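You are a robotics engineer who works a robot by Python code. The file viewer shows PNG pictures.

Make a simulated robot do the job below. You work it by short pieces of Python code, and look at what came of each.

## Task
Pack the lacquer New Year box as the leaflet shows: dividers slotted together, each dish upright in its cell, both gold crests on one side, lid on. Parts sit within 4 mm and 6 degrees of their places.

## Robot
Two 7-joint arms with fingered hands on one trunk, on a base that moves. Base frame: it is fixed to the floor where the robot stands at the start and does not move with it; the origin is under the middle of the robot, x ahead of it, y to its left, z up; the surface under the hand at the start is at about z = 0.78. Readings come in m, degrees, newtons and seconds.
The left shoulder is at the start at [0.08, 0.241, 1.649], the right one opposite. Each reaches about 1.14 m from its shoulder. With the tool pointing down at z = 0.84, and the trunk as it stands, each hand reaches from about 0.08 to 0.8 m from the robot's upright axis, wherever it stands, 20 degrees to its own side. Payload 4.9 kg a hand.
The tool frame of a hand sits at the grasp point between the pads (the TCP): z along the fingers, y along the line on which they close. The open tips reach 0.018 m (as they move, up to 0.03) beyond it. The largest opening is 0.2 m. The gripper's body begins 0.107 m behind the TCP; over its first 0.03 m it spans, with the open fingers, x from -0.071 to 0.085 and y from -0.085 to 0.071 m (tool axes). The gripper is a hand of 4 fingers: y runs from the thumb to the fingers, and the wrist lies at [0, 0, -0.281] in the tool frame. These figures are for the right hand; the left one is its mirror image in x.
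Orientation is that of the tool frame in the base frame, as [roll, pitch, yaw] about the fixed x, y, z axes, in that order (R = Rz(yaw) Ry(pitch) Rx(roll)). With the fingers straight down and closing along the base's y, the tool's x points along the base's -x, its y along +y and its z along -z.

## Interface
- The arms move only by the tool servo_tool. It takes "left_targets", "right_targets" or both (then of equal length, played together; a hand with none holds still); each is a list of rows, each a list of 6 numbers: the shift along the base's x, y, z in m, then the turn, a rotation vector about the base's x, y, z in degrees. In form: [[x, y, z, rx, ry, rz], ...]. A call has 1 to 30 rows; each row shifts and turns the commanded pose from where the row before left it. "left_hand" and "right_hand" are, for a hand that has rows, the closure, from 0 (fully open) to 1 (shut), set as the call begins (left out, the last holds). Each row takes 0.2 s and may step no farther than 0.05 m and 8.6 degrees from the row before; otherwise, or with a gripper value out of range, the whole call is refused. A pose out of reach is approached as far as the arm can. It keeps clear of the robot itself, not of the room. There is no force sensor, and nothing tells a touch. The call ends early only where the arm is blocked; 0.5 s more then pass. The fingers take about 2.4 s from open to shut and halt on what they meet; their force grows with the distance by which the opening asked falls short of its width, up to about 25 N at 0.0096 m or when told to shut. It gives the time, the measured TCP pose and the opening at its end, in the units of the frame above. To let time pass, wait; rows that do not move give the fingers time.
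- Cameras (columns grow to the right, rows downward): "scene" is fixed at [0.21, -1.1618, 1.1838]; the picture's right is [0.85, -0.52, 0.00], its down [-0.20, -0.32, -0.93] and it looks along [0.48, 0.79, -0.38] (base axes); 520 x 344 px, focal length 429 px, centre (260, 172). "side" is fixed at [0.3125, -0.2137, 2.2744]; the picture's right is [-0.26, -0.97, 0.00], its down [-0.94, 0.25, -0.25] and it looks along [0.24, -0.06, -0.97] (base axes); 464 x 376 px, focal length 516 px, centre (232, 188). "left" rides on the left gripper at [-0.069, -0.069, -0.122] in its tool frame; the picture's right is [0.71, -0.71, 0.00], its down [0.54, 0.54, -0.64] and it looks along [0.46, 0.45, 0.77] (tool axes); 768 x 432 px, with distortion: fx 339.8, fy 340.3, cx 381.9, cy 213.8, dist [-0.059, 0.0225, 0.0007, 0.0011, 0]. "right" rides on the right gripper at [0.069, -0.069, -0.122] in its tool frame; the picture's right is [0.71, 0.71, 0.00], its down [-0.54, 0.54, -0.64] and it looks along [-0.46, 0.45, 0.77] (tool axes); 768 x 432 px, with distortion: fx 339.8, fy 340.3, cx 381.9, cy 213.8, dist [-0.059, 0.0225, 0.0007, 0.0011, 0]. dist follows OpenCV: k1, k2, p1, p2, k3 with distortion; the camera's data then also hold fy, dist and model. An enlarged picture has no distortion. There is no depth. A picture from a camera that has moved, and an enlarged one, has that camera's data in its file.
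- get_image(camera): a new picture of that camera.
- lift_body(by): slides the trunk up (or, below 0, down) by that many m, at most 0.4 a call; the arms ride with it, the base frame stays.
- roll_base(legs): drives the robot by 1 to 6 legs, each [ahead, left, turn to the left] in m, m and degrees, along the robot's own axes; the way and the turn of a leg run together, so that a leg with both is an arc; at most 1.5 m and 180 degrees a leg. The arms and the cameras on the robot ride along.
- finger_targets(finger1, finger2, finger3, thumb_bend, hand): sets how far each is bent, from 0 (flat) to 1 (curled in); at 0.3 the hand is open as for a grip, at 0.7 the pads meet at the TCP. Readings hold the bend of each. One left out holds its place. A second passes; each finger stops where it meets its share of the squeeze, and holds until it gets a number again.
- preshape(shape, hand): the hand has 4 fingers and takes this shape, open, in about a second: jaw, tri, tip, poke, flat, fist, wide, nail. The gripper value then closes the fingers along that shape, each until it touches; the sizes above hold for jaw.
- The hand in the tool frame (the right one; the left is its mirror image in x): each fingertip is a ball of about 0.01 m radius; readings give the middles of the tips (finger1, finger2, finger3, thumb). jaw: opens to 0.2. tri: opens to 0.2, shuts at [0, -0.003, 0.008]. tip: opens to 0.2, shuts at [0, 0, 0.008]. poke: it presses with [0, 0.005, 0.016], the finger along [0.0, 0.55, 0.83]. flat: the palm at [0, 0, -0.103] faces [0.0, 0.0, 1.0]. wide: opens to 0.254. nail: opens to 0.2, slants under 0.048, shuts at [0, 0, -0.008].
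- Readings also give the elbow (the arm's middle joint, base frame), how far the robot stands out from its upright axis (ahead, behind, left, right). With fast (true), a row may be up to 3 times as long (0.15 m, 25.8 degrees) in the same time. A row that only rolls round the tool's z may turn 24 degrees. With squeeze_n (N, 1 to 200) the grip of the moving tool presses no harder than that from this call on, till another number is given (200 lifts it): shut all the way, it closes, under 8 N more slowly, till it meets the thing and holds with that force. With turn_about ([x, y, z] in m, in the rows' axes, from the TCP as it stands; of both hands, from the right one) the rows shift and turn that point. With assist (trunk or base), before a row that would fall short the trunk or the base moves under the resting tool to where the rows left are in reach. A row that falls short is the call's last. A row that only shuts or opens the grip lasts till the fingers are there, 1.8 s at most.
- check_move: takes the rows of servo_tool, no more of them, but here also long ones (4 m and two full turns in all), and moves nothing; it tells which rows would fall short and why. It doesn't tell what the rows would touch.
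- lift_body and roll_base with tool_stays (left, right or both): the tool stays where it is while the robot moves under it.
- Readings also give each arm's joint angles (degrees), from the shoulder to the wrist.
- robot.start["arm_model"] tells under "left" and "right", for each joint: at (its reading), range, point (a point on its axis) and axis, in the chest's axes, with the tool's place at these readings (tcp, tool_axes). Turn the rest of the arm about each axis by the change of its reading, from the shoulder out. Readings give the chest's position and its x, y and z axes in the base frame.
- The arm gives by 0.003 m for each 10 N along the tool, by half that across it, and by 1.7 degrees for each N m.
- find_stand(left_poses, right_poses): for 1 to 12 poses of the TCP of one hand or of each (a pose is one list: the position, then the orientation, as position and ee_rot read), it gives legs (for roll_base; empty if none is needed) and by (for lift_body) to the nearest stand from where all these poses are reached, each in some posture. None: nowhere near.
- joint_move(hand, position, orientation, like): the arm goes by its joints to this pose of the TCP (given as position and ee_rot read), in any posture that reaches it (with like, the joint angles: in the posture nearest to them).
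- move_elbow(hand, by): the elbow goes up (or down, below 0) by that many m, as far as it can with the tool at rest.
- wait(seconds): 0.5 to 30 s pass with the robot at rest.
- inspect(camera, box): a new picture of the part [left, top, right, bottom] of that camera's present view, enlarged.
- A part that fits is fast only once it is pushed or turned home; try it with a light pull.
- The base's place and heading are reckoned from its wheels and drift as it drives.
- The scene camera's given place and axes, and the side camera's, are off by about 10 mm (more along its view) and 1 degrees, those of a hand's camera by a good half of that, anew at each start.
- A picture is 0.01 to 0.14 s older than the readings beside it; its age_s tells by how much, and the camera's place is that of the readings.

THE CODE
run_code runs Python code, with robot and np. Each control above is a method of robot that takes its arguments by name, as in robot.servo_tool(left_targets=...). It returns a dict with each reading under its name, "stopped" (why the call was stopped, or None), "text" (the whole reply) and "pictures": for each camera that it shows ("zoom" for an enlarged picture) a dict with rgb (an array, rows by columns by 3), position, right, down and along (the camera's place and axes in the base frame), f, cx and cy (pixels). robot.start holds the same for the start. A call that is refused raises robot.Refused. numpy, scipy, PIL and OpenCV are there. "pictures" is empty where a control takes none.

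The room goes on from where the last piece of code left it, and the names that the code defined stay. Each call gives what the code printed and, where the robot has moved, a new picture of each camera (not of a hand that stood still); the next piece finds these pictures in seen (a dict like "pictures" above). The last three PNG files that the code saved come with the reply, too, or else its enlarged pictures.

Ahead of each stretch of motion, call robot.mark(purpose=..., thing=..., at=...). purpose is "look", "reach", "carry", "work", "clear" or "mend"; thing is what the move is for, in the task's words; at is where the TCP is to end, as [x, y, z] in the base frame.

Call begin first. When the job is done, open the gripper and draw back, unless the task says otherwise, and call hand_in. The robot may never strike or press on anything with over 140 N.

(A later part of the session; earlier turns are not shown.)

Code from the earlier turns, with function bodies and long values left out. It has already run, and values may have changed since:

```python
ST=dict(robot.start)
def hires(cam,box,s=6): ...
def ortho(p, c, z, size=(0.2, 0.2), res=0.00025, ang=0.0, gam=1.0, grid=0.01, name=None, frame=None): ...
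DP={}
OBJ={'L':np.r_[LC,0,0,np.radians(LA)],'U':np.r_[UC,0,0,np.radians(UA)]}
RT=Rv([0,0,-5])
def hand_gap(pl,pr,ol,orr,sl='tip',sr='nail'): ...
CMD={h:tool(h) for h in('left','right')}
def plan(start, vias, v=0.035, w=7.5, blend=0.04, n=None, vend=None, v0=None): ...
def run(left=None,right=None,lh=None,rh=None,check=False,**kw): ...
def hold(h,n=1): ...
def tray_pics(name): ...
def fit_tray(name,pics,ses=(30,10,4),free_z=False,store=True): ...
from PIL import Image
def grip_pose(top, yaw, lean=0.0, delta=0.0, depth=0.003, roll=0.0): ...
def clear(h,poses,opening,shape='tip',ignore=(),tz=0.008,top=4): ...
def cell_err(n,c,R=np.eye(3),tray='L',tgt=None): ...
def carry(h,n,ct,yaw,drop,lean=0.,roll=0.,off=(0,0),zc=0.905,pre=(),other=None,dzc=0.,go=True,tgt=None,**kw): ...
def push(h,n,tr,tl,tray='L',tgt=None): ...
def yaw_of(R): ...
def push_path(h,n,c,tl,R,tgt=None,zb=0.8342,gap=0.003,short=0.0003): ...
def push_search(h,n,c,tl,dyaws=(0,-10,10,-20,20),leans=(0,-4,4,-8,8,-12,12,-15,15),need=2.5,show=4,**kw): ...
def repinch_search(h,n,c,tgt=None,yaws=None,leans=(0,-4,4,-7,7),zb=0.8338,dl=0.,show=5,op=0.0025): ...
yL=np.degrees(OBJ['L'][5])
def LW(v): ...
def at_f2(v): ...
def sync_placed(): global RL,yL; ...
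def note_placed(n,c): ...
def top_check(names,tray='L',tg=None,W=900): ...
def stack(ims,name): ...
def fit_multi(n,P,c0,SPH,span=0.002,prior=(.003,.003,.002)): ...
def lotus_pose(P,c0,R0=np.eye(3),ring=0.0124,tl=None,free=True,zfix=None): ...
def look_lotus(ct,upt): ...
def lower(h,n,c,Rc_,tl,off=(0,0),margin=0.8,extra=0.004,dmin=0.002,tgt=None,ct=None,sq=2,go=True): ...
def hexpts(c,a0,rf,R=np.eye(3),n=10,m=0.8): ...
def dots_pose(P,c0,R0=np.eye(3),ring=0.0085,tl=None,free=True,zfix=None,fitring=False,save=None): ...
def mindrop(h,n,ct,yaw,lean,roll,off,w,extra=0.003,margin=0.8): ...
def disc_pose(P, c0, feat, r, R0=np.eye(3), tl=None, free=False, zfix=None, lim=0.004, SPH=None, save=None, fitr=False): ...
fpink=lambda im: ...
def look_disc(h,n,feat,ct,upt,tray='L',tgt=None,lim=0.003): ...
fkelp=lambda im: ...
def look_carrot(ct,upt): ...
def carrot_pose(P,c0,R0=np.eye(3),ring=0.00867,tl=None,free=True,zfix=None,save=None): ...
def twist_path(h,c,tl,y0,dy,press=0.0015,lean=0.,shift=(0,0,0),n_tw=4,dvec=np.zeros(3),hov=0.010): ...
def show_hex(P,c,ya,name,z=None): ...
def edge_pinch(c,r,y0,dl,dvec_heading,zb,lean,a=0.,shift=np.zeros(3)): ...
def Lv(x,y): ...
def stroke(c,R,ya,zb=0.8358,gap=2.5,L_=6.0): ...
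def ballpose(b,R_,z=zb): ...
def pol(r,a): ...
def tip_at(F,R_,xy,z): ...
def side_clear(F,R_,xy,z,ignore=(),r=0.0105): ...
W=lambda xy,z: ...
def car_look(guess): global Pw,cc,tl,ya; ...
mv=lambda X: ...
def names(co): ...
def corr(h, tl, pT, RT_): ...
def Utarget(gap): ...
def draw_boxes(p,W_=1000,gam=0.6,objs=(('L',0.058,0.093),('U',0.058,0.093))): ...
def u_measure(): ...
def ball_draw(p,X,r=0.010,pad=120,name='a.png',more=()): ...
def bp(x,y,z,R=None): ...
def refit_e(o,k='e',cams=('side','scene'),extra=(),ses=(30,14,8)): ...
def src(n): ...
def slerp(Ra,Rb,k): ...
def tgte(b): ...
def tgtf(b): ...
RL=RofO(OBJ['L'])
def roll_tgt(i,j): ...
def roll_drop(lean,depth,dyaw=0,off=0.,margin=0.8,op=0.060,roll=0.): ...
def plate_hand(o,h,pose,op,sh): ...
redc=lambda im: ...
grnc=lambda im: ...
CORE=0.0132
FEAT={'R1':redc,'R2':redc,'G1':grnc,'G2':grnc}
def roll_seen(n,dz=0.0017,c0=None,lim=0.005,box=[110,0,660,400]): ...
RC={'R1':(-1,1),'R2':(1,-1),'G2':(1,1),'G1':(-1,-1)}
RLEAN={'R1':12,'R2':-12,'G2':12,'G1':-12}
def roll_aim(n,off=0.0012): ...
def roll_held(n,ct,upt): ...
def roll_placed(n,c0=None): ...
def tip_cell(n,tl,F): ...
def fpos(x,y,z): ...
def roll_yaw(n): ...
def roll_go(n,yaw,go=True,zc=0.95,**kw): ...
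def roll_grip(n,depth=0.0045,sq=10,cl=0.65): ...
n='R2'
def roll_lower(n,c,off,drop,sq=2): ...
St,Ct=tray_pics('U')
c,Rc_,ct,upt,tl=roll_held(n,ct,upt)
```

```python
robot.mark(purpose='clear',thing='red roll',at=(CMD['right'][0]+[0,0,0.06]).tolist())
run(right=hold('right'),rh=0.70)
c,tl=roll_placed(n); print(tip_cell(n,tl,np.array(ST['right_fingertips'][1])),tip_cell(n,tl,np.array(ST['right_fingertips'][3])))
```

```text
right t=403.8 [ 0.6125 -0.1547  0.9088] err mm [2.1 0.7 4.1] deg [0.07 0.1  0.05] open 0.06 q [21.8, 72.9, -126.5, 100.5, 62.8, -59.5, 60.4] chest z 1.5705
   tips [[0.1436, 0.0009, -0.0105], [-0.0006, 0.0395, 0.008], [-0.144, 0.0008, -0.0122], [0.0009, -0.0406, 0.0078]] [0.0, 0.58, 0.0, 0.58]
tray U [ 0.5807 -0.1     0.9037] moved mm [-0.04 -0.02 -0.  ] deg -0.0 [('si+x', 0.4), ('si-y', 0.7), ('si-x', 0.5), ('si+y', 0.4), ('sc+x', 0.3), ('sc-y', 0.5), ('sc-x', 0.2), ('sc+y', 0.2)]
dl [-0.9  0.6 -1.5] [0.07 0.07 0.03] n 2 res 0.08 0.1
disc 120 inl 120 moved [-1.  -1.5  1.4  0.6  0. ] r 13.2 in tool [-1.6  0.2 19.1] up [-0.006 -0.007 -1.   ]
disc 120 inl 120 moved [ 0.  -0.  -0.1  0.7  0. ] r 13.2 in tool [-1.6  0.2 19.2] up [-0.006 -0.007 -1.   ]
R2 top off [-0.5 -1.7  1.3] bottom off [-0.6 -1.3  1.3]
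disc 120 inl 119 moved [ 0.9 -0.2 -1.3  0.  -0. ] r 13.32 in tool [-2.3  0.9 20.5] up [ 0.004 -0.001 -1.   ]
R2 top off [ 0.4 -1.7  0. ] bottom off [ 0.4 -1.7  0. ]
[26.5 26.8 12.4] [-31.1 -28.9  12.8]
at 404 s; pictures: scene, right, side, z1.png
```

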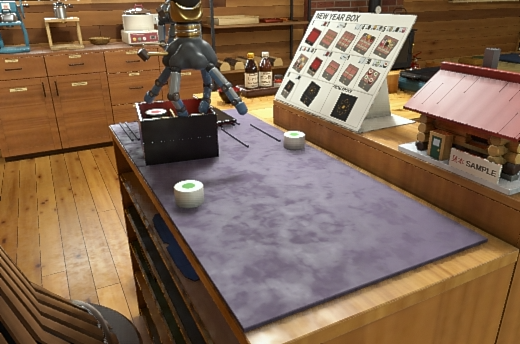

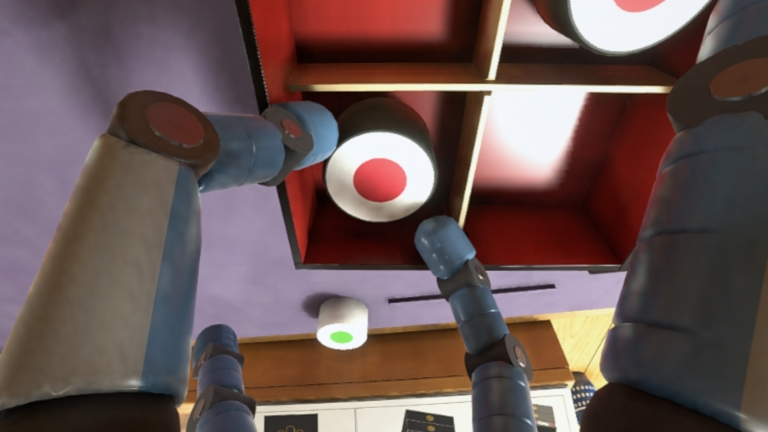

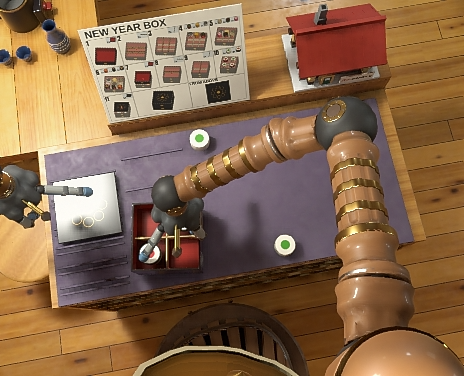

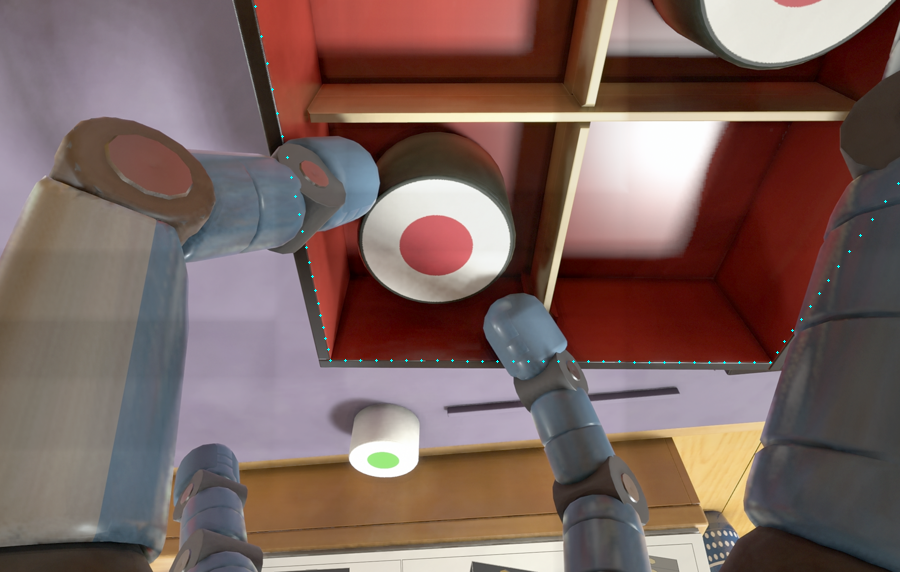

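```python
n='G2'
for lean in (0,6,10,12):
    out=[]
    for y in range(-42,-14,3):
        P=grip_pose(DP[n],y,lean,0,0.0045); a=clear('right',[(P[0]+[0,0,z],P[1]) for z in(0,0.015,0.03,0.05,0.08,0.12)],0.066,'tip',ignore=(n,'mat'),top=1)[0]; out.append((y,a[1],a[0][:3],a[2]))
    print(lean,out)
for roll in (-4,-8):
    out=[]
    for y in range(-36,-9,3):
        P=grip_pose(DP[n],y,10,0,0.0045,-roll); a=clear('right',[(P[0]+[0,0,z],P[1]) for z in(0,0.015,0.03,0.05,0.08,0.12)],0.066,'tip',ignore=(n,'mat'),top=1)[0]; out.append((y,a[1],a[0][:3],a[2]))
    print('roll',-roll,out)
Sx=hires('side',[150,95,260,175],6); ortho(Sx,(0.90,-0.258),0.861,size=(0.24,0.16),res=0.00025,ang=-5,name='a.png')
print(RT,(np.array([0.957,-0.008,0.])-np.array([0.90,-0.258,0]))@RT)
```

```text
0 [(-42, -18.5, 'led', 'f0'), (-39, -12.5, 'led', 'f0'), (-36, -6.2, 'led', 'f0'), (-33, 0.3, 'led', 'f0'), (-30, 3.2, 'led', 'f1'), (-27, 2.1, 'led', 'f1'), (-24, 1.1, 'led', 'f1'), (-21, 0.1, 'led', 'f1'), (-18, -0.7, 'led', 'f1'), (-15, -1.4, 'led', 'f1')]
6 [(-42, -16.9, 'led', 'f0'), (-39, -11.0, 'led', 'f0'), (-36, -4.8, 'led', 'f0'), (-33, 1.5, 'led', 'f0'), (-30, 4.9, 'led', 'f1'), (-27, 3.5, 'led', 'f1'), (-24, 2.2, 'led', 'f1'), (-21, 1.1, 'led', 'f1'), (-18, 0.2, 'led', 'f1'), (-15, -0.7, 'led', 'f1')]
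10 [(-42, -12.1, 'lea', 'f0'), (-39, -9.4, 'led', 'f0'), (-36, -3.4, 'led', 'f0'), (-33, 2.8, 'led', 'f0'), (-30, 5.9, 'led', 'f1'), (-27, 4.3, 'led', 'f1'), (-24, 2.8, 'led', 'f1'), (-21, 1.5, 'led', 'f1'), (-18, 0.5, 'led', 'f1'), (-15, -0.4, 'led', 'f1')]
12 [(-42, -9.2, 'lea', 'f0'), (-39, -5.4, 'led', 'f0'), (-36, -1.1, 'led', 'f0'), (-33, 4.5, 'led', 'f0'), (-30, 6.4, 'led', 'f1'), (-27, 4.7, 'led', 'f1'), (-24, 3.1, 'led', 'f1'), (-21, 1.7, 'led', 'f1'), (-18, 0.5, 'led', 'f1'), (-15, -0.4, 'led', 'f1')]
roll 4 [(-36, -2.4, 'led', 'f0'), (-33, 3.9, 'led', 'f0'), (-30, 10.3, 'led', 'f0'), (-27, 9.9, 'led', 'f1'), (-24, 8.4, 'led', 'f1'), (-21, 7.1, 'led', 'f1'), (-18, 5.9, 'led', 'f1'), (-15, 5.0, 'led', 'f1'), (-12, 4.1, 'led', 'f1')]
roll 8 [(-36, -1.3, 'led', 'f0'), (-33, 5.0, 'led', 'f0'), (-30, 11.4, 'led', 'f0'), (-27, 15.3, 'led', 'f1'), (-24, 13.8, 'led', 'f1'), (-21, 12.5, 'led', 'f1'), (-18, 11.4, 'led', 'f1'), (-15, 10.4, 'led', 'f1'), (-12, 9.5, 'led', 'f1')]
[[ 0.9962  0.0872  0.    ]
 [-0.0872  0.9962 -0.    ]
 [-0.      0.      1.    ]] [0.035 0.254 0.   ]
at 404 s; pictures: a.png
```

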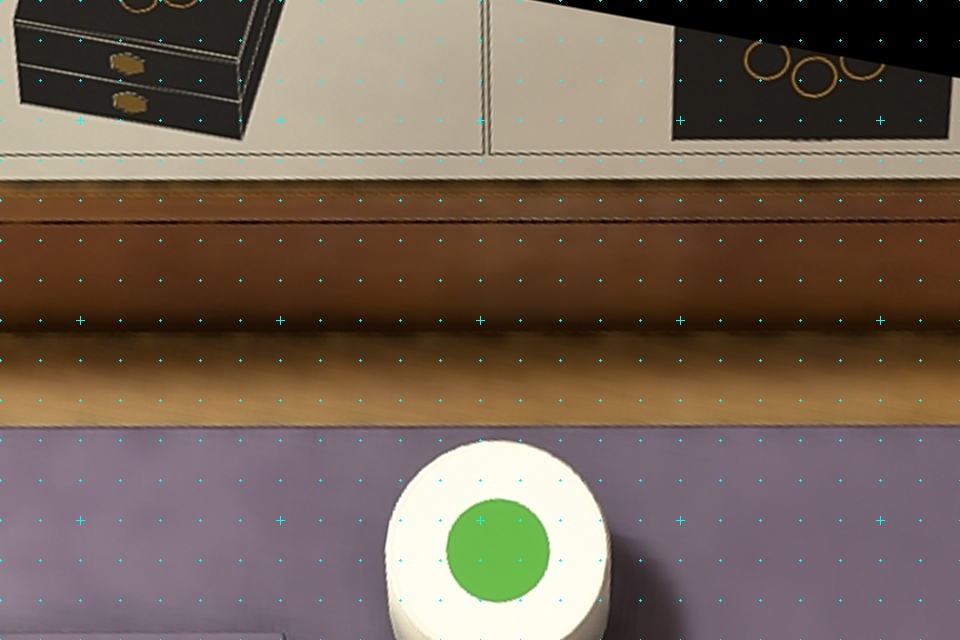

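```python
GP=grip_pose(DP[n],-29.5,12,0.,0.0045); hov=(GP[0]+[-0.004,0,0.03],GP[1]); p0,R0c=CMD['right']
tr=plan(CMD['right'],[(np.r_[p0[:2],0.965],R0c),(np.r_[hov[0][:2]+[-0.045,0.005],0.95],GP[1]),(hov[0]+[-0.006,0,0.025],GP[1]),hov],v=0.04,w=7.5,blend=0.025,vend=0.004)
print(len(tr),[clear('right',[p],0.06,'tip',ignore=('mat',),top=1)[0][:3] for p in tr],min(hand_gap(CMD['left'],b,0.022,0.06,'tip','tip')[0] for b in tr))
r=run(right=tr,check=True)
```

```text
15 [('U', 2.3, 'f3'), ('U', 20.7, 'f3'), ('U', 41.7, 'f1'), ('U', 39.8, 'f3'), ('U', 37.5, 'f3'), ('U', 35.1, 'f3'), ('U', 41.6, 'f3'), ('U', 57.6, 'f3'), ('U', 77.2, 'f3'), ('U', 99.6, 'f3'), ('G2', 88.9, 'f1'), ('G2', 60.3, 'f1'), ('G2', 38.5, 'f1'), ('G2', 23.3, 'f1'), ('G2', 16.1, 'f1')] 101.1
every row is in reach
right fingertips at the last pose, as now bent (base frame): [[0.922, -0.14, 0.9], [0.889, -0.279, 0.851], [0.783, -0.385, 0.841], [0.82, -0.239, 0.851]]
at 404 s; pictures: scene, side
```

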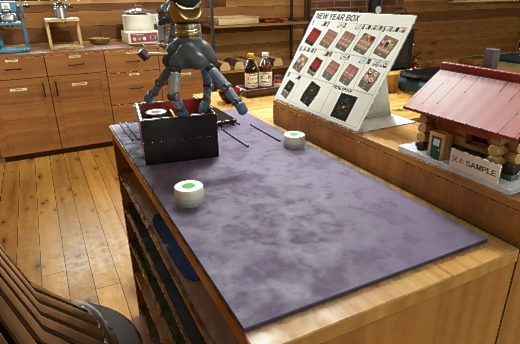

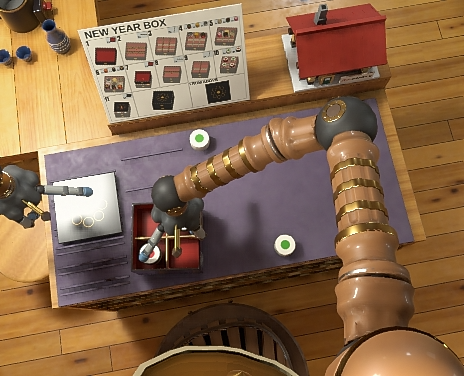

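```python
robot.mark(purpose='reach',thing='green roll',at=GP[0].tolist()); run(right=tr)
ct,tl,P=roll_seen(n); Image.fromarray(P['rgb']).resize((1100,800)).save('a.png')
Cx=hires('scene',[255,85,345,160],6); Image.fromarray(Cx['rgb']).resize((1080,900),Image.BICUBIC).save('b.png')
tg={k:roll_tgt(*RC[k]) for k in RC}; St,Ct=tray_pics('U'); fit_tray('U',[St,Ct])
for k in ('R1','R2'):
    c1,_=disc_pose(St,DP[k],FEAT[k],CORE,lim=0.005,zfix=tg[k][2],fitr=True); cell_err(k,c1,tray='L',tgt=roll_tgt(*RC[k]))
ortho(St,OBJ['U'][:2],OBJ['U'][2]-0.017,(0.2,0.2),0.00025,ang=yL,name='c.png')
```

```text
right t=407.3 [ 0.8541 -0.2617  0.859 ] err mm [ 3.1 -2.   1.7] deg [-0.24  0.14  0.22] open 0.06 q [28.3, 62.8, -111.4, 63.2, 76.3, -48.7, 71.9] chest z 1.5675
   tips [[0.1461, 0.0004, -0.0124], [-0.0006, 0.0395, 0.008], [-0.1445, 0.0004, -0.0109], [0.0009, -0.0406, 0.0078]] [0.0, 0.58, 0.0, 0.58]
disc 120 inl 120 moved [-0.4 -2.   0.   0.  -0. ] r 13.21 in tool [-4.9  0.5 33. ] up [ 0.203 -0.    -0.979]
tray U [ 0.5808 -0.1     0.9037] moved mm [ 0.09 -0.04  0.04] deg 0.02 [('si+x', 0.5), ('si-y', 0.6), ('si-x', 0.8), ('si+y', 0.7), ('sc+x', 0.4), ('sc-y', 0.3), ('sc-x', 0.2), ('sc+y', 0.5)]
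disc 120 inl 120 moved [-0. -0. -0. -0.  0.] r 13.18
R1 top off [ 0.2  1.3 -0. ] bottom off [ 0.2  1.3 -0. ]
disc 120 inl 120 moved [ 0.5 -0.4 -0.   0.   0. ] r 13.19
R2 top off [ 0.9 -2.  -0. ] bottom off [ 0.9 -2.  -0. ]
at 407 s; pictures: scene, right, side, a.png, b.png, c.png
```

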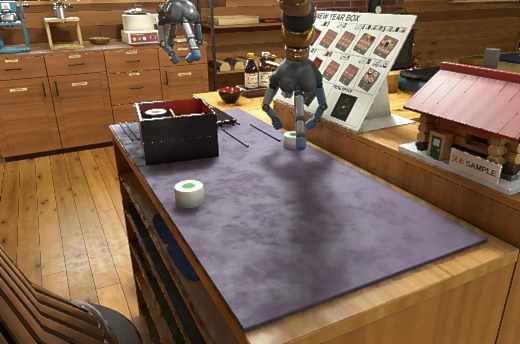

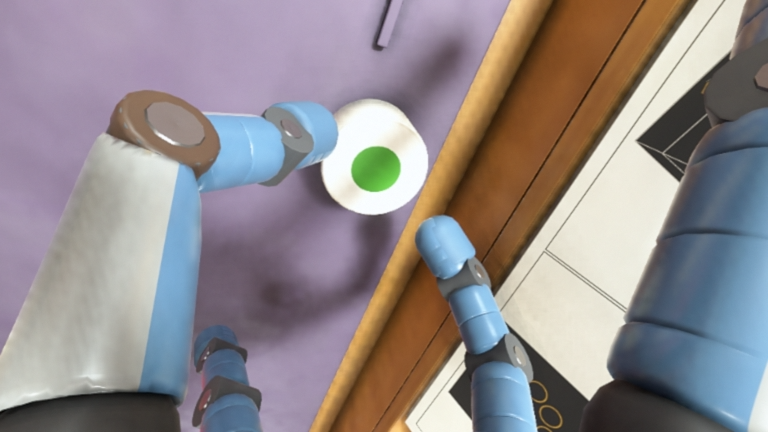

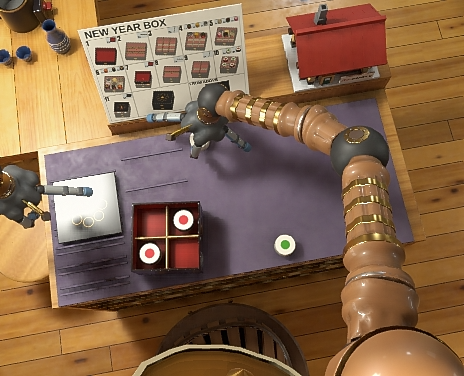

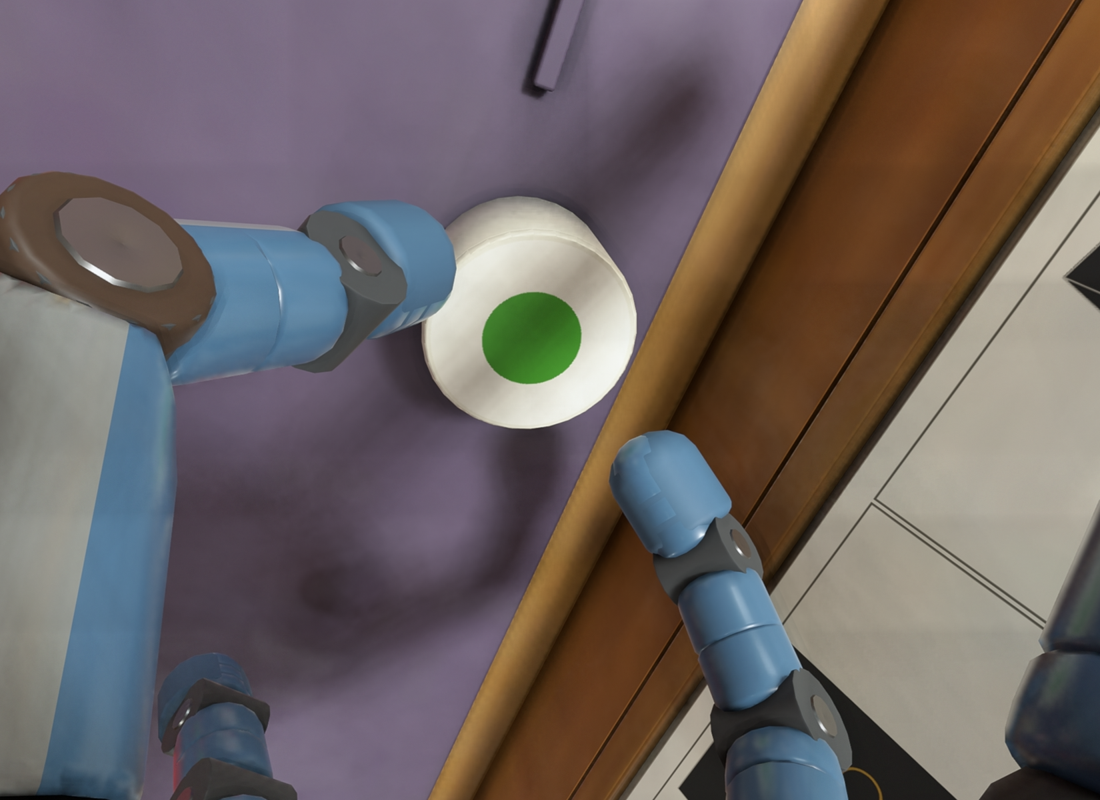

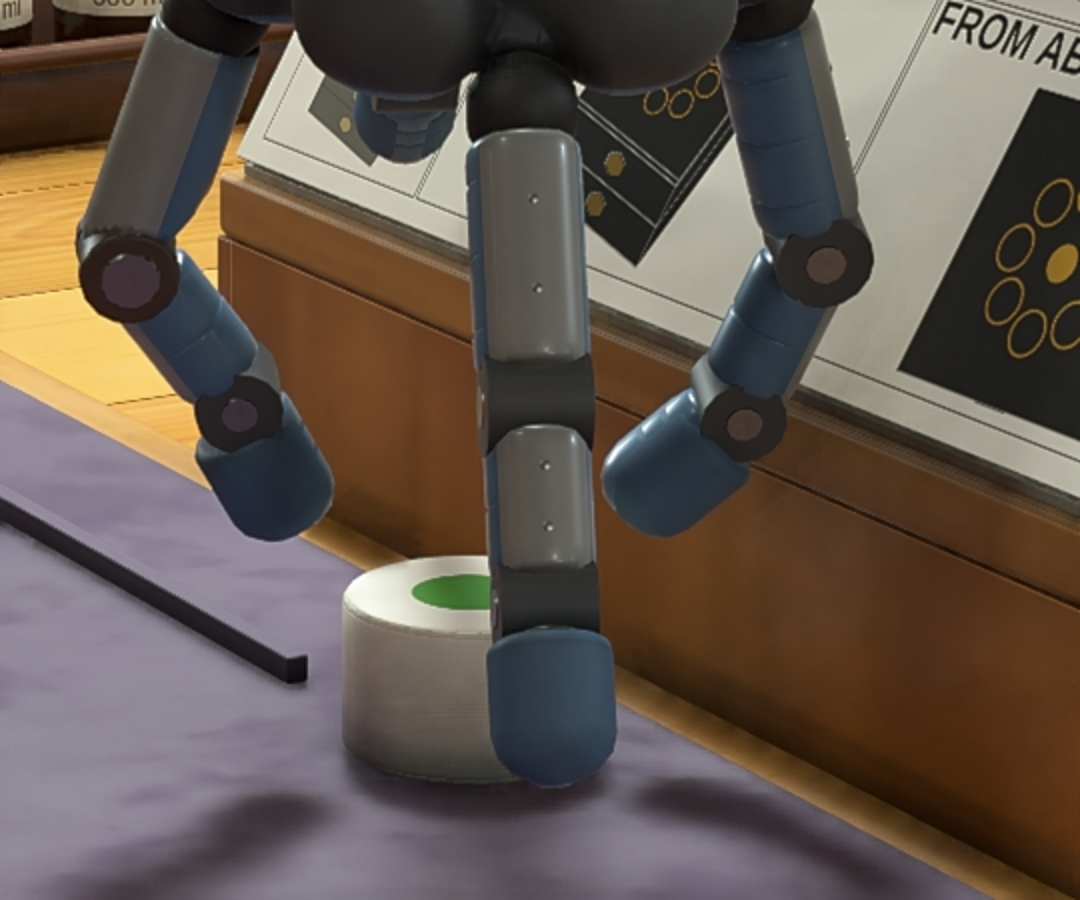

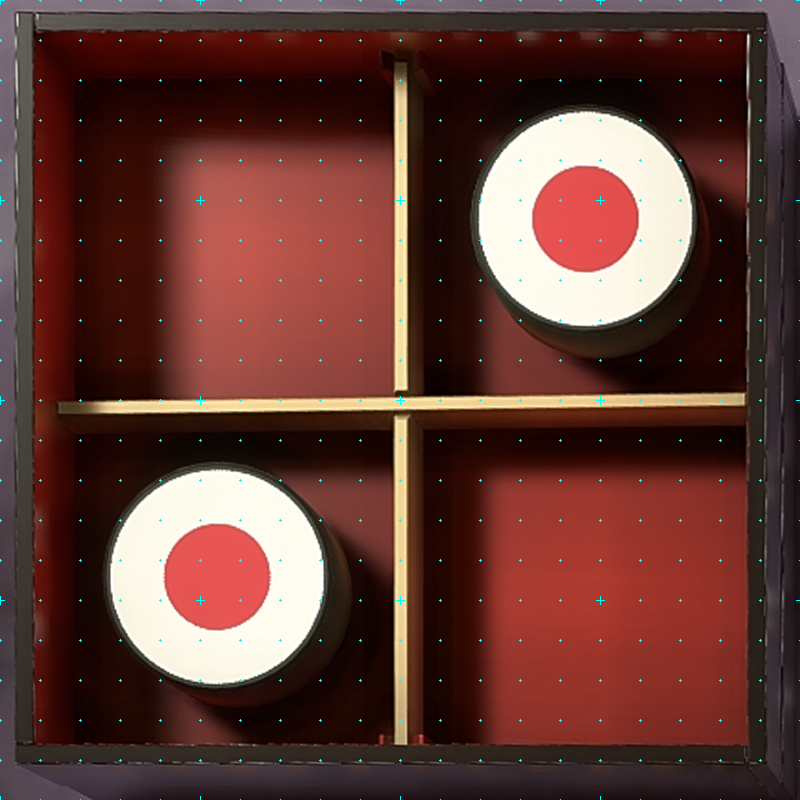

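```python
Rn=grip_pose(DP[n],-29.5,12,0.,0.0064,3)[1]; cw=tl[0]+tl[1]@ct
upn=np.array([0,0,1.])@Rn; want=0.0062*upn+[0,0,0.008]
g=(CMD['right'][0]+(cw-Rn@(want+[0,0.0005,0]))-tl[0],Rn); p0,R0c=CMD['right']; d=g[0]-p0; print(d*1000)
run(right=plan(CMD['right'],[(p0+[d[0],d[1],d[2]*0.45],Rn),g],v=0.01,w=3,v0=0.004,blend=0.006,vend=0.002),rh=0.672)
ct,tl,P=roll_seen(n); e=ct-want; print('err',(e*1000).round(1)); Image.fromarray(P['rgb']).resize((1100,800)).save('a.png')
Cx=hires('scene',[255,85,345,160],6); Image.fromarray(Cx['rgb']).resize((1080,900),Image.BICUBIC).save('b.png')
if abs(e[0])<0.0015 and abs(e[1])<0.003 and abs(e[2])<0.002:
    run(right=hold('right'),rh=1.0,squeeze_n=10); ct,tl,P=roll_seen(n); upt=np.array([0,0,1.])@tl[1]
```

```text
[ -0.249    0.4626 -31.7295]
right t=408.6 [ 0.8539 -0.2607  0.8273] err mm [ 3.1 -1.4  1.7] deg [-0.09  0.3   0.1 ] open 0.0658 q [26.8, 60.3, -112.1, 60.3, 72.0, -45.7, 74.2] chest z 1.5675
   tips [[0.1461, 0.0004, -0.0124], [-0.0006, 0.0433, 0.0084], [-0.1445, 0.0004, -0.0109], [0.0008, -0.0433, 0.0083]] [0.0, 0.57, 0.0, 0.57]
disc 120 inl 119 moved [-0.1 -1.7  0.   0.  -0. ] r 13.08 in tool [1.2 1.2 1.9] up [ 0.204  0.047 -0.978]
err [-0.1  0.8 -0. ]
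right t=410.5 [ 0.854  -0.2605  0.8272] err mm [ 3.2 -1.3  1.6] deg [-0.11  0.3   0.1 ] open 0.054 q [26.8, 60.3, -112.1, 60.3, 72.0, -45.7, 74.3] chest z 1.5675
   tips [[0.1176, 0.0001, 0.0051], [-0.0005, 0.0361, 0.0073], [-0.1231, 0.0002, 0.0043], [-0.001, -0.0358, 0.0077]] [0.25, 0.6, 0.19, 0.59]
disc 120 inl 117 moved [-1.6 -1.5  0.  -0.  -0. ] r 13.16 in tool [ 0.4 -0.2  1.6] up [ 0.204  0.048 -0.978]
at 411 s; pictures: scene, right, side, a.png, b.png
```

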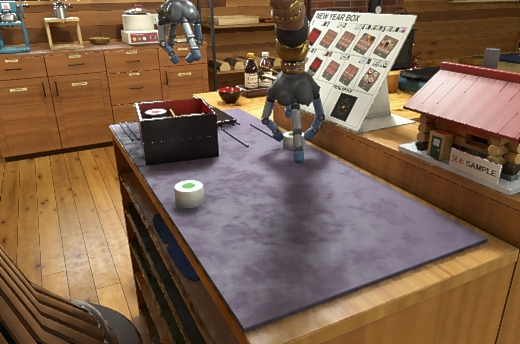

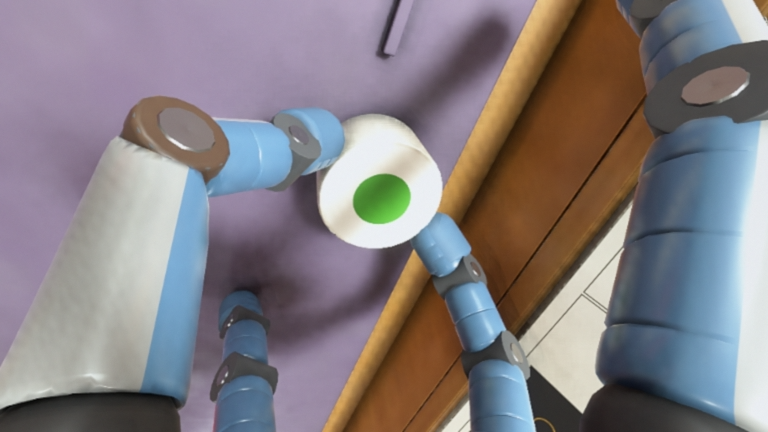

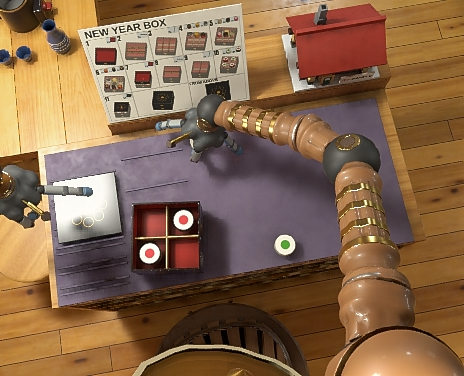

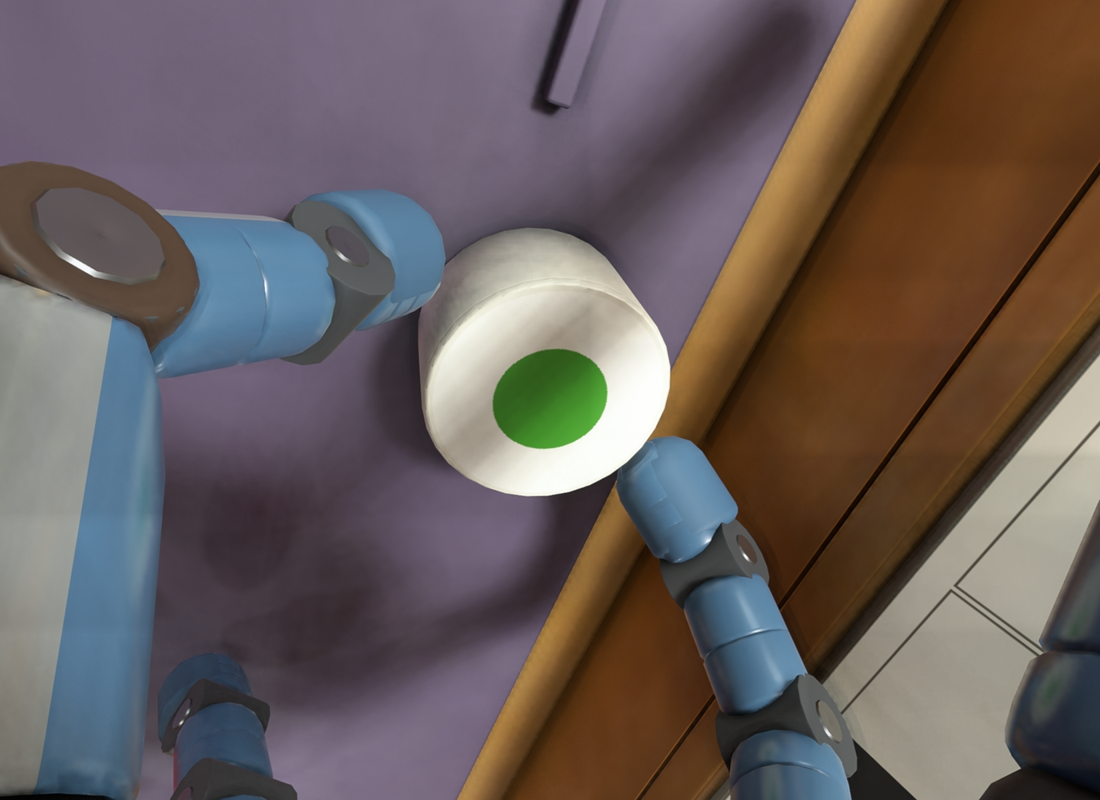

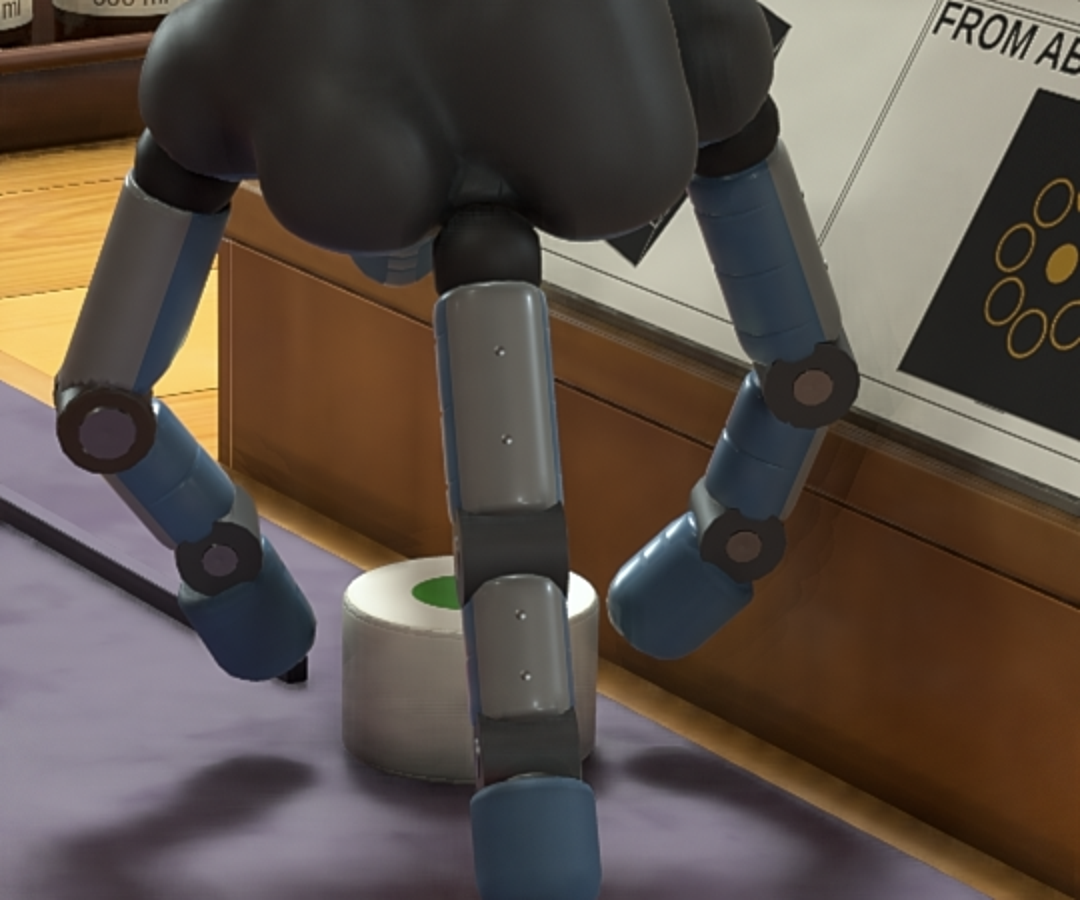

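```python
ct=ct+np.array([-0.0001,0.0002,0.0006]); p0,R0c=CMD['right']
pre=[(p0+[-0.004,0,0.03],R0c),(np.r_[p0[:2]+[-0.04,0.01],0.968],R0c)]
tr=carry('right',n,ct,roll_yaw(n),0.026,lean=12,roll=3,zc=0.972,tgt=roll_aim(n),pre=pre,go=False); r=run(right=tr,check=True)
```

```text
15 [('U', 6.6, 'f3', 14), ('mat', 6.9, 'f2', 0), ('in6', 19.7, 'f3', 14), ('ledge', 22.1, 'f1', 0)] [(10.3, 'U', 13), (19.2, 'in5', 14), (20.0, 'in6', 14)]
hands 37.6
every row is in reach
right fingertips at the last pose, as now bent (base frame): [[0.735, -0.009, 0.936], [0.655, -0.099, 0.911], [0.533, -0.131, 0.887], [0.619, -0.038, 0.907]]
at 411 s; pictures: scene, side
```

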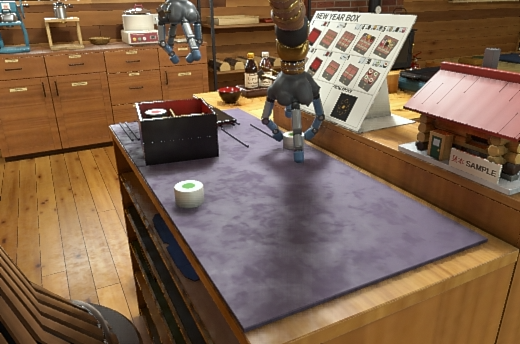

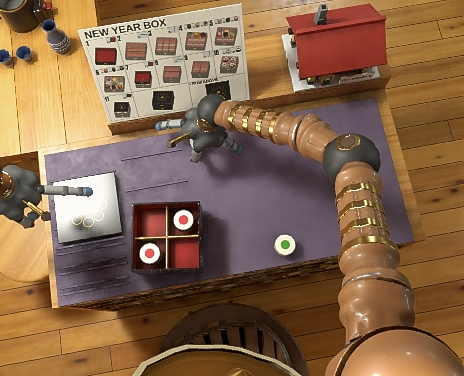

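```python
tr=carry('right',n,ct,roll_yaw(n),0.026,lean=12,roll=3,zc=0.972,tgt=roll_aim(n),pre=pre,go=True,squeeze_n=5)
St,Ct=tray_pics('U'); fit_tray('U',[St,Ct]); c,Rc_,ct,upt,tl=roll_held(n,ct,upt)
print(tip_cell(n,tl,np.array(ST['right_fingertips'][1])),tip_cell(n,tl,np.array(ST['right_fingertips'][3])))
```

```text
15 [('U', 6.6, 'f3', 14), ('mat', 6.9, 'f2', 0), ('in6', 19.7, 'f3', 14), ('ledge', 22.1, 'f1', 0)] [(10.3, 'U', 13), (19.2, 'in5', 14), (20.0, 'in6', 14)]
hands 37.6
right t=414.0 [ 0.6345 -0.0695  0.9181] err mm [ 1.8 -1.3  3.2] deg [0.08 0.22 0.01] open 0.053 q [22.3, 57.4, -113.3, 100.1, 40.4, -72.8, 151.5] chest z 1.5701
   tips [[0.1202, -0.0002, 0.0041], [0.0001, 0.0368, 0.0081], [-0.1265, 0.0, 0.0021], [-0.001, -0.0358, 0.0077]] [0.23, 0.59, 0.17, 0.59]
tray U [ 0.5808 -0.0999  0.9037] moved mm [-0.    0.1  -0.03] deg -0.01 [('si+x', 0.1), ('si-x', 0.7), ('si+y', 0.5), ('sc+x', 1.4), ('sc-y', 0.5), ('sc-x', 0.3), ('sc+y', 0.1)]
dl [-0.4  0.3 -0.5] [0.16 0.01 0.02] n 3 res 0.22 0.4
disc 108 inl 96 moved [ 0.2 -0.1 -1.1 -0.1 -0.3] r 13.2 in tool [0.2 0.1 3.3] up [ 0.2    0.043 -0.979]
disc 108 inl 96 moved [ 0.  -0.  -0.1 -0.1  0. ] r 13.2 in tool [0.2 0.1 3.4] up [ 0.201  0.042 -0.979]
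G2 top off [ 1.  -1.2 27.5] bottom off [ 1.2 -1.2 27.5]
[ 27.4 -27.   24.5] [-24.2  24.   21.3]
at 414 s; pictures: scene, right, side, z1.png, z2.png
```

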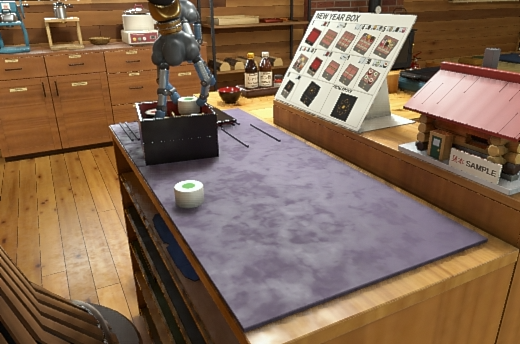

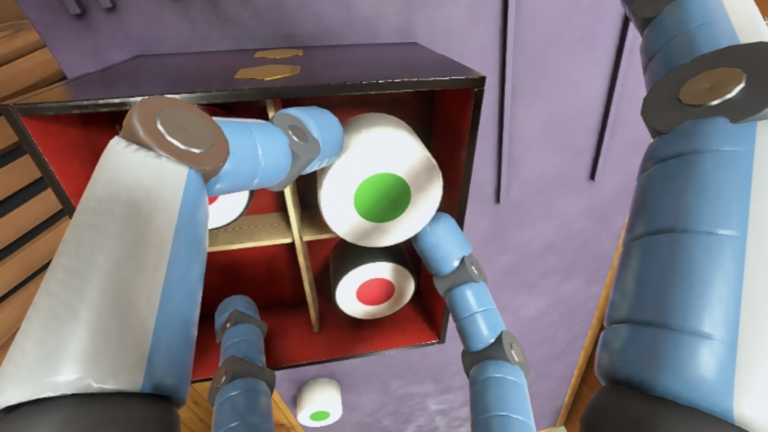

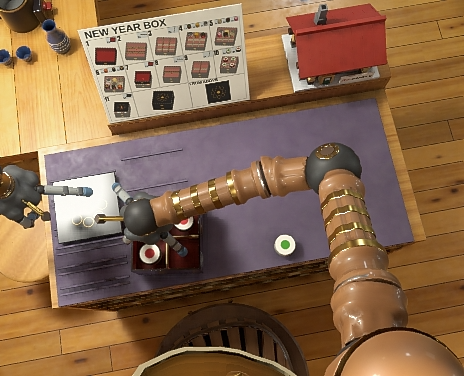

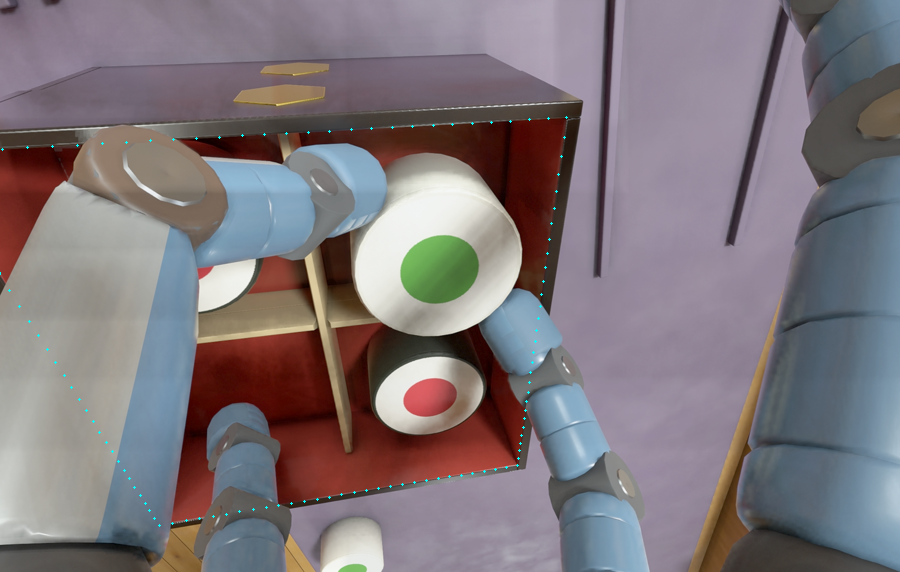

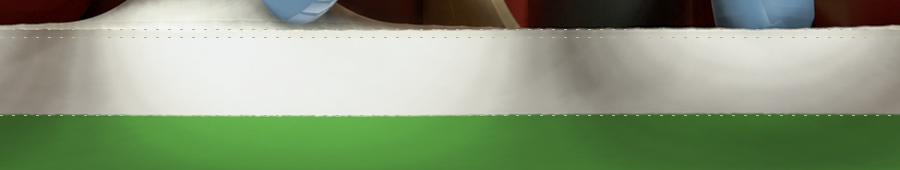

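```python
roll_lower(n,c,(-0.8,-1.2),13.0,sq=3)
St,Ct=tray_pics('U'); fit_tray('U',[St,Ct]); c,Rc_,ct,upt,tl=roll_held(n,ct,upt)
print(tip_cell(n,tl,np.array(ST['right_fingertips'][1])),tip_cell(n,tl,np.array(ST['right_fingertips'][3])))
```

```text
[ -1.7   0.4 -14.5]
right t=415.2 [ 0.6343 -0.0674  0.9038] err mm [3.3 0.4 3.4] deg [0.14 0.1  0.08] open 0.0543 q [22.1, 56.2, -113.7, 98.4, 39.4, -71.8, 151.0] chest z 1.57
   tips [[0.1295, 0.0006, -0.0012], [0.0001, 0.0368, 0.0081], [-0.1363, 0.0006, -0.0046], [0.0002, -0.0375, 0.0086]] [0.17, 0.59, 0.11, 0.59]
tray U [ 0.5808 -0.1     0.9037] moved mm [-0.03 -0.09 -0.02] deg 0.0 [('si+x', 0.5), ('si-x', 0.6), ('si+y', 0.7), ('sc+x', 0.6), ('sc-y', 0.4), ('sc-x', 0.3), ('sc+y', 0.1)]
dl [-1.2 -1.  -0.9] [ 0.16  0.09 -0.01] n 3 res 0.14 0.3
disc 103 inl 93 moved [-0.1 -0.   0.2  0.1  0. ] r 13.2 in tool [0.2 0.1 3.2] up [ 0.2    0.044 -0.979]
disc 100 inl 93 moved [-0.  -0.   0.  -0.1  0. ] r 13.2 in tool [0.2 0.1 3.2] up [ 0.201  0.043 -0.979]
G2 top off [-0.6 -0.6 12.9] bottom off [-0.4 -0.5 12.9]
[ 25.9 -26.3   9.8] [-25.9  26.8   6. ]
at 415 s; pictures: scene, right, side, z1.png, z2.png
```

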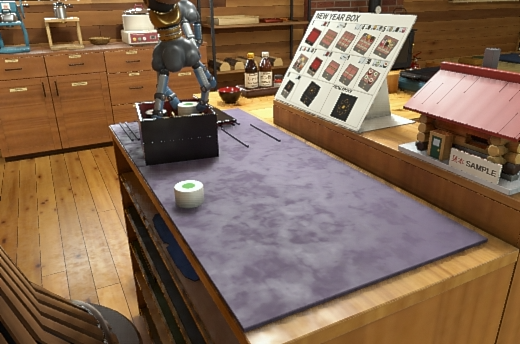

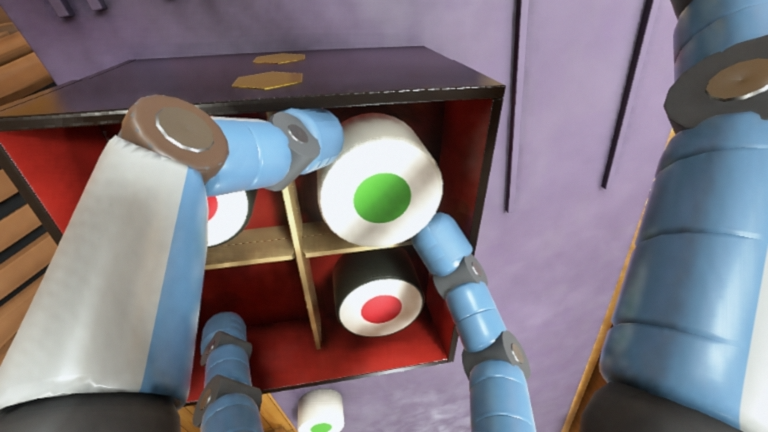

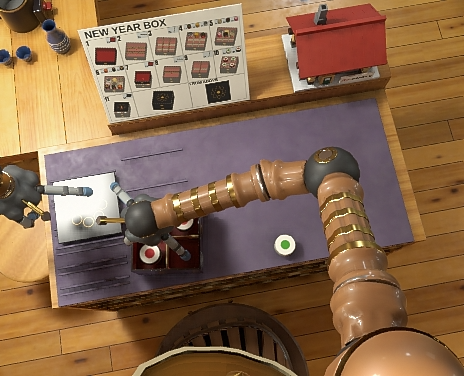

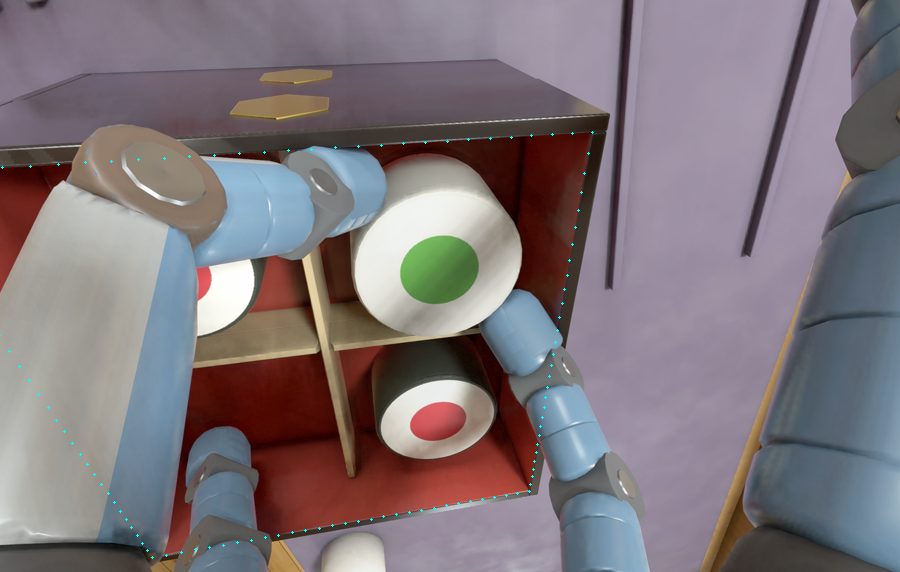

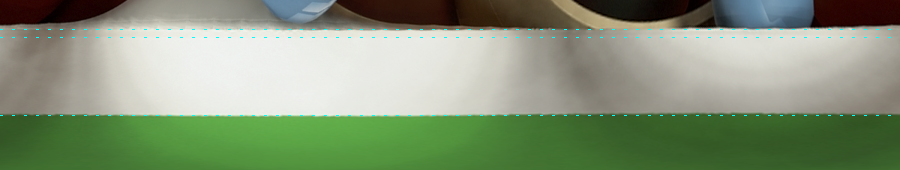

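```python
robot.mark(purpose='clear',thing='green roll',at=(CMD['right'][0]+[0,0,0.06]).tolist())
run(right=hold('right'),rh=0.705)
c,tl=roll_placed(n); print(tip_cell(n,tl,np.array(ST['right_fingertips'][1])),tip_cell(n,tl,np.array(ST['right_fingertips'][3])))
```

```text
right t=416.3 [ 0.6343 -0.0676  0.9041] err mm [3.3 0.2 3.7] deg [0.14 0.09 0.07] open 0.0571 q [22.1, 56.2, -113.6, 98.5, 39.4, -71.8, 151.1] chest z 1.5701
   tips [[0.1402, 0.0002, -0.0083], [0.0004, 0.0388, 0.0073], [-0.1435, 0.0003, -0.0113], [-0.0005, -0.0392, 0.0075]] [0.0, 0.58, 0.0, 0.59]
tray U [ 0.5808 -0.0999  0.9037] moved mm [ 0.01  0.06 -0.01] deg 0.02 [('si+x', 0.4), ('si-x', 0.9), ('si+y', 0.6), ('sc+x', 0.5), ('sc-y', 0.4), ('sc-x', 0.5), ('sc+y', 0.1)]
dl [-1.3 -0.9 -0.9] [0.15 0.09 0.01] n 3 res 0.14 0.3
disc 114 inl 98 moved [-0.3 -1.6 -0.4  0.1 -0.1] r 13.2 in tool [-2.8  0.5 16.6] up [ 0.205  0.045 -0.978]
disc 102 inl 93 moved [ 0.  -0.1 -0.1  0.3 -0.1] r 13.2 in tool [-2.8  0.5 16.7] up [ 0.204  0.048 -0.978]
G2 top off [ 0.1 -1.7 -0.6] bottom off [ 0.2 -1.5 -0.6]
disc 103 inl 93 moved [-0.   0.3  0.6  0.  -0. ] r 13.12 in tool [-2.5  0.2 16.2] up [ 0.208  0.045 -0.977]
G2 top off [ 0.  -1.3  0. ] bottom off [ 0.  -1.3  0. ]
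[ 27.5 -27.8  11. ] [-27.7  27.2   7.1]
at 416 s; pictures: scene, right, side, z1.png
```

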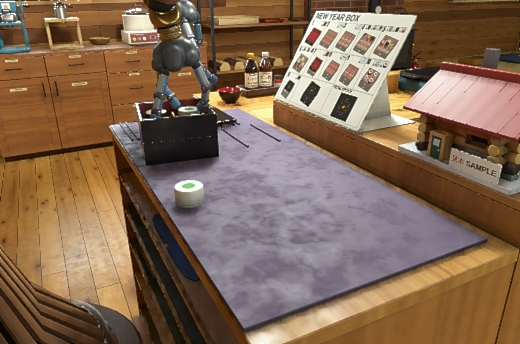

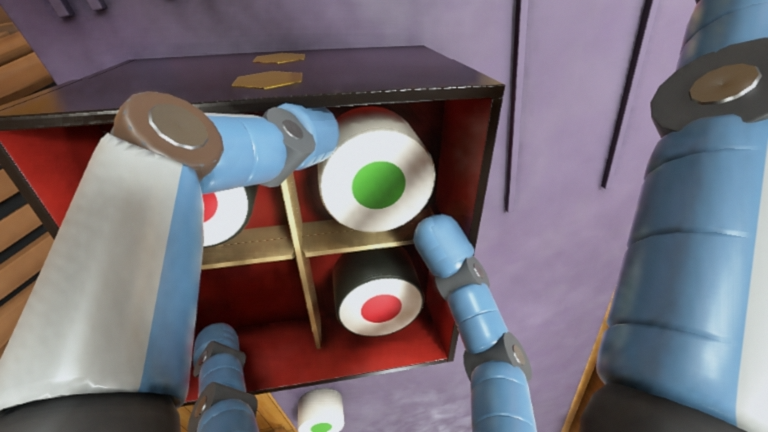

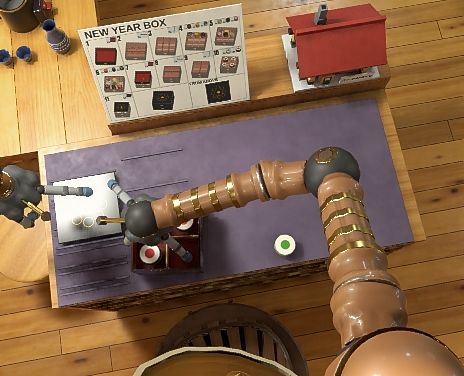

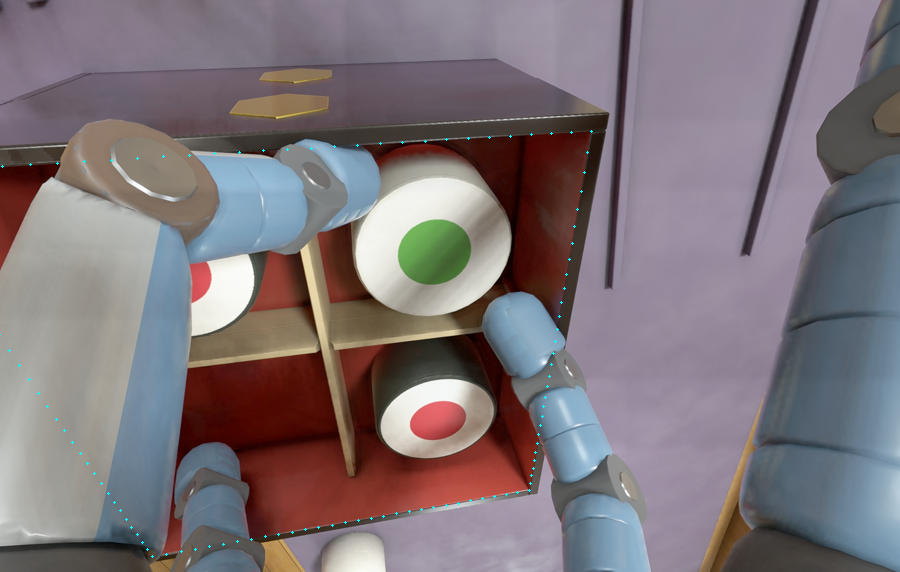

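```python
n='G1'; ypk=-45
GP=grip_pose(DP[n],ypk,0,0.,0.0064,3); hov=(GP[0]+[0,0,0.03],GP[1]); p0,R0c=CMD['right']
tr=plan(CMD['right'],[(np.r_[p0[:2],0.972],R0c),(np.r_[hov[0][:2]+[0.01,0.02],0.955],GP[1]),hov],v=0.042,w=7.5,blend=0.026,vend=0.004)
print(len(tr),[clear('right',[p],0.058,'tip',ignore=('mat',),top=1)[0][:3] for p in tr],min(hand_gap(CMD['left'],b,0.022,0.06,'tip','tip')[0] for b in tr),clear('right',[GP],0.07,'tip',ignore=(n,)))
PP=grip_pose(roll_aim(n)+[0,0,0.015],roll_yaw(n),0,0.,0.0064,3)
r=run(right=tr+[GP,(GP[0]+[0,0,0.14],GP[1]),(PP[0]+[0,0,0.06],PP[1]),PP],check=True)
```

```text
16 [('U', 2.6, 'f3'), ('U', 15.5, 'f3'), ('U', 37.7, 'f2'), ('U', 40.6, 'f2'), ('U', 50.0, 'f1'), ('U', 48.1, 'f1'), ('U', 39.7, 'f3'), ('U', 57.3, 'f3'), ('U', 62.8, 'f0'), ('U', 65.3, 'f0'), ('U', 83.9, 'f0'), ('G1', 88.7, 'f3'), ('G1', 58.1, 'f3'), ('G1', 35.4, 'f3'), ('G1', 20.5, 'f3'), ('G1', 13.4, 'f3')] 39.6 [('mat', 16.4, 'f3', 0), ('L', 100.6, 'f0', 0), ('U', 101.9, 'f0', 0), ('in4', 108.3, 'f0', 0)]
every row is in reach
right fingertips at the last pose, as now bent (base frame): [[0.651, -0.059, 0.914], [0.551, -0.166, 0.9], [0.408, -0.207, 0.917], [0.511, -0.1, 0.895]]
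at 416 s; pictures: scene, side
```

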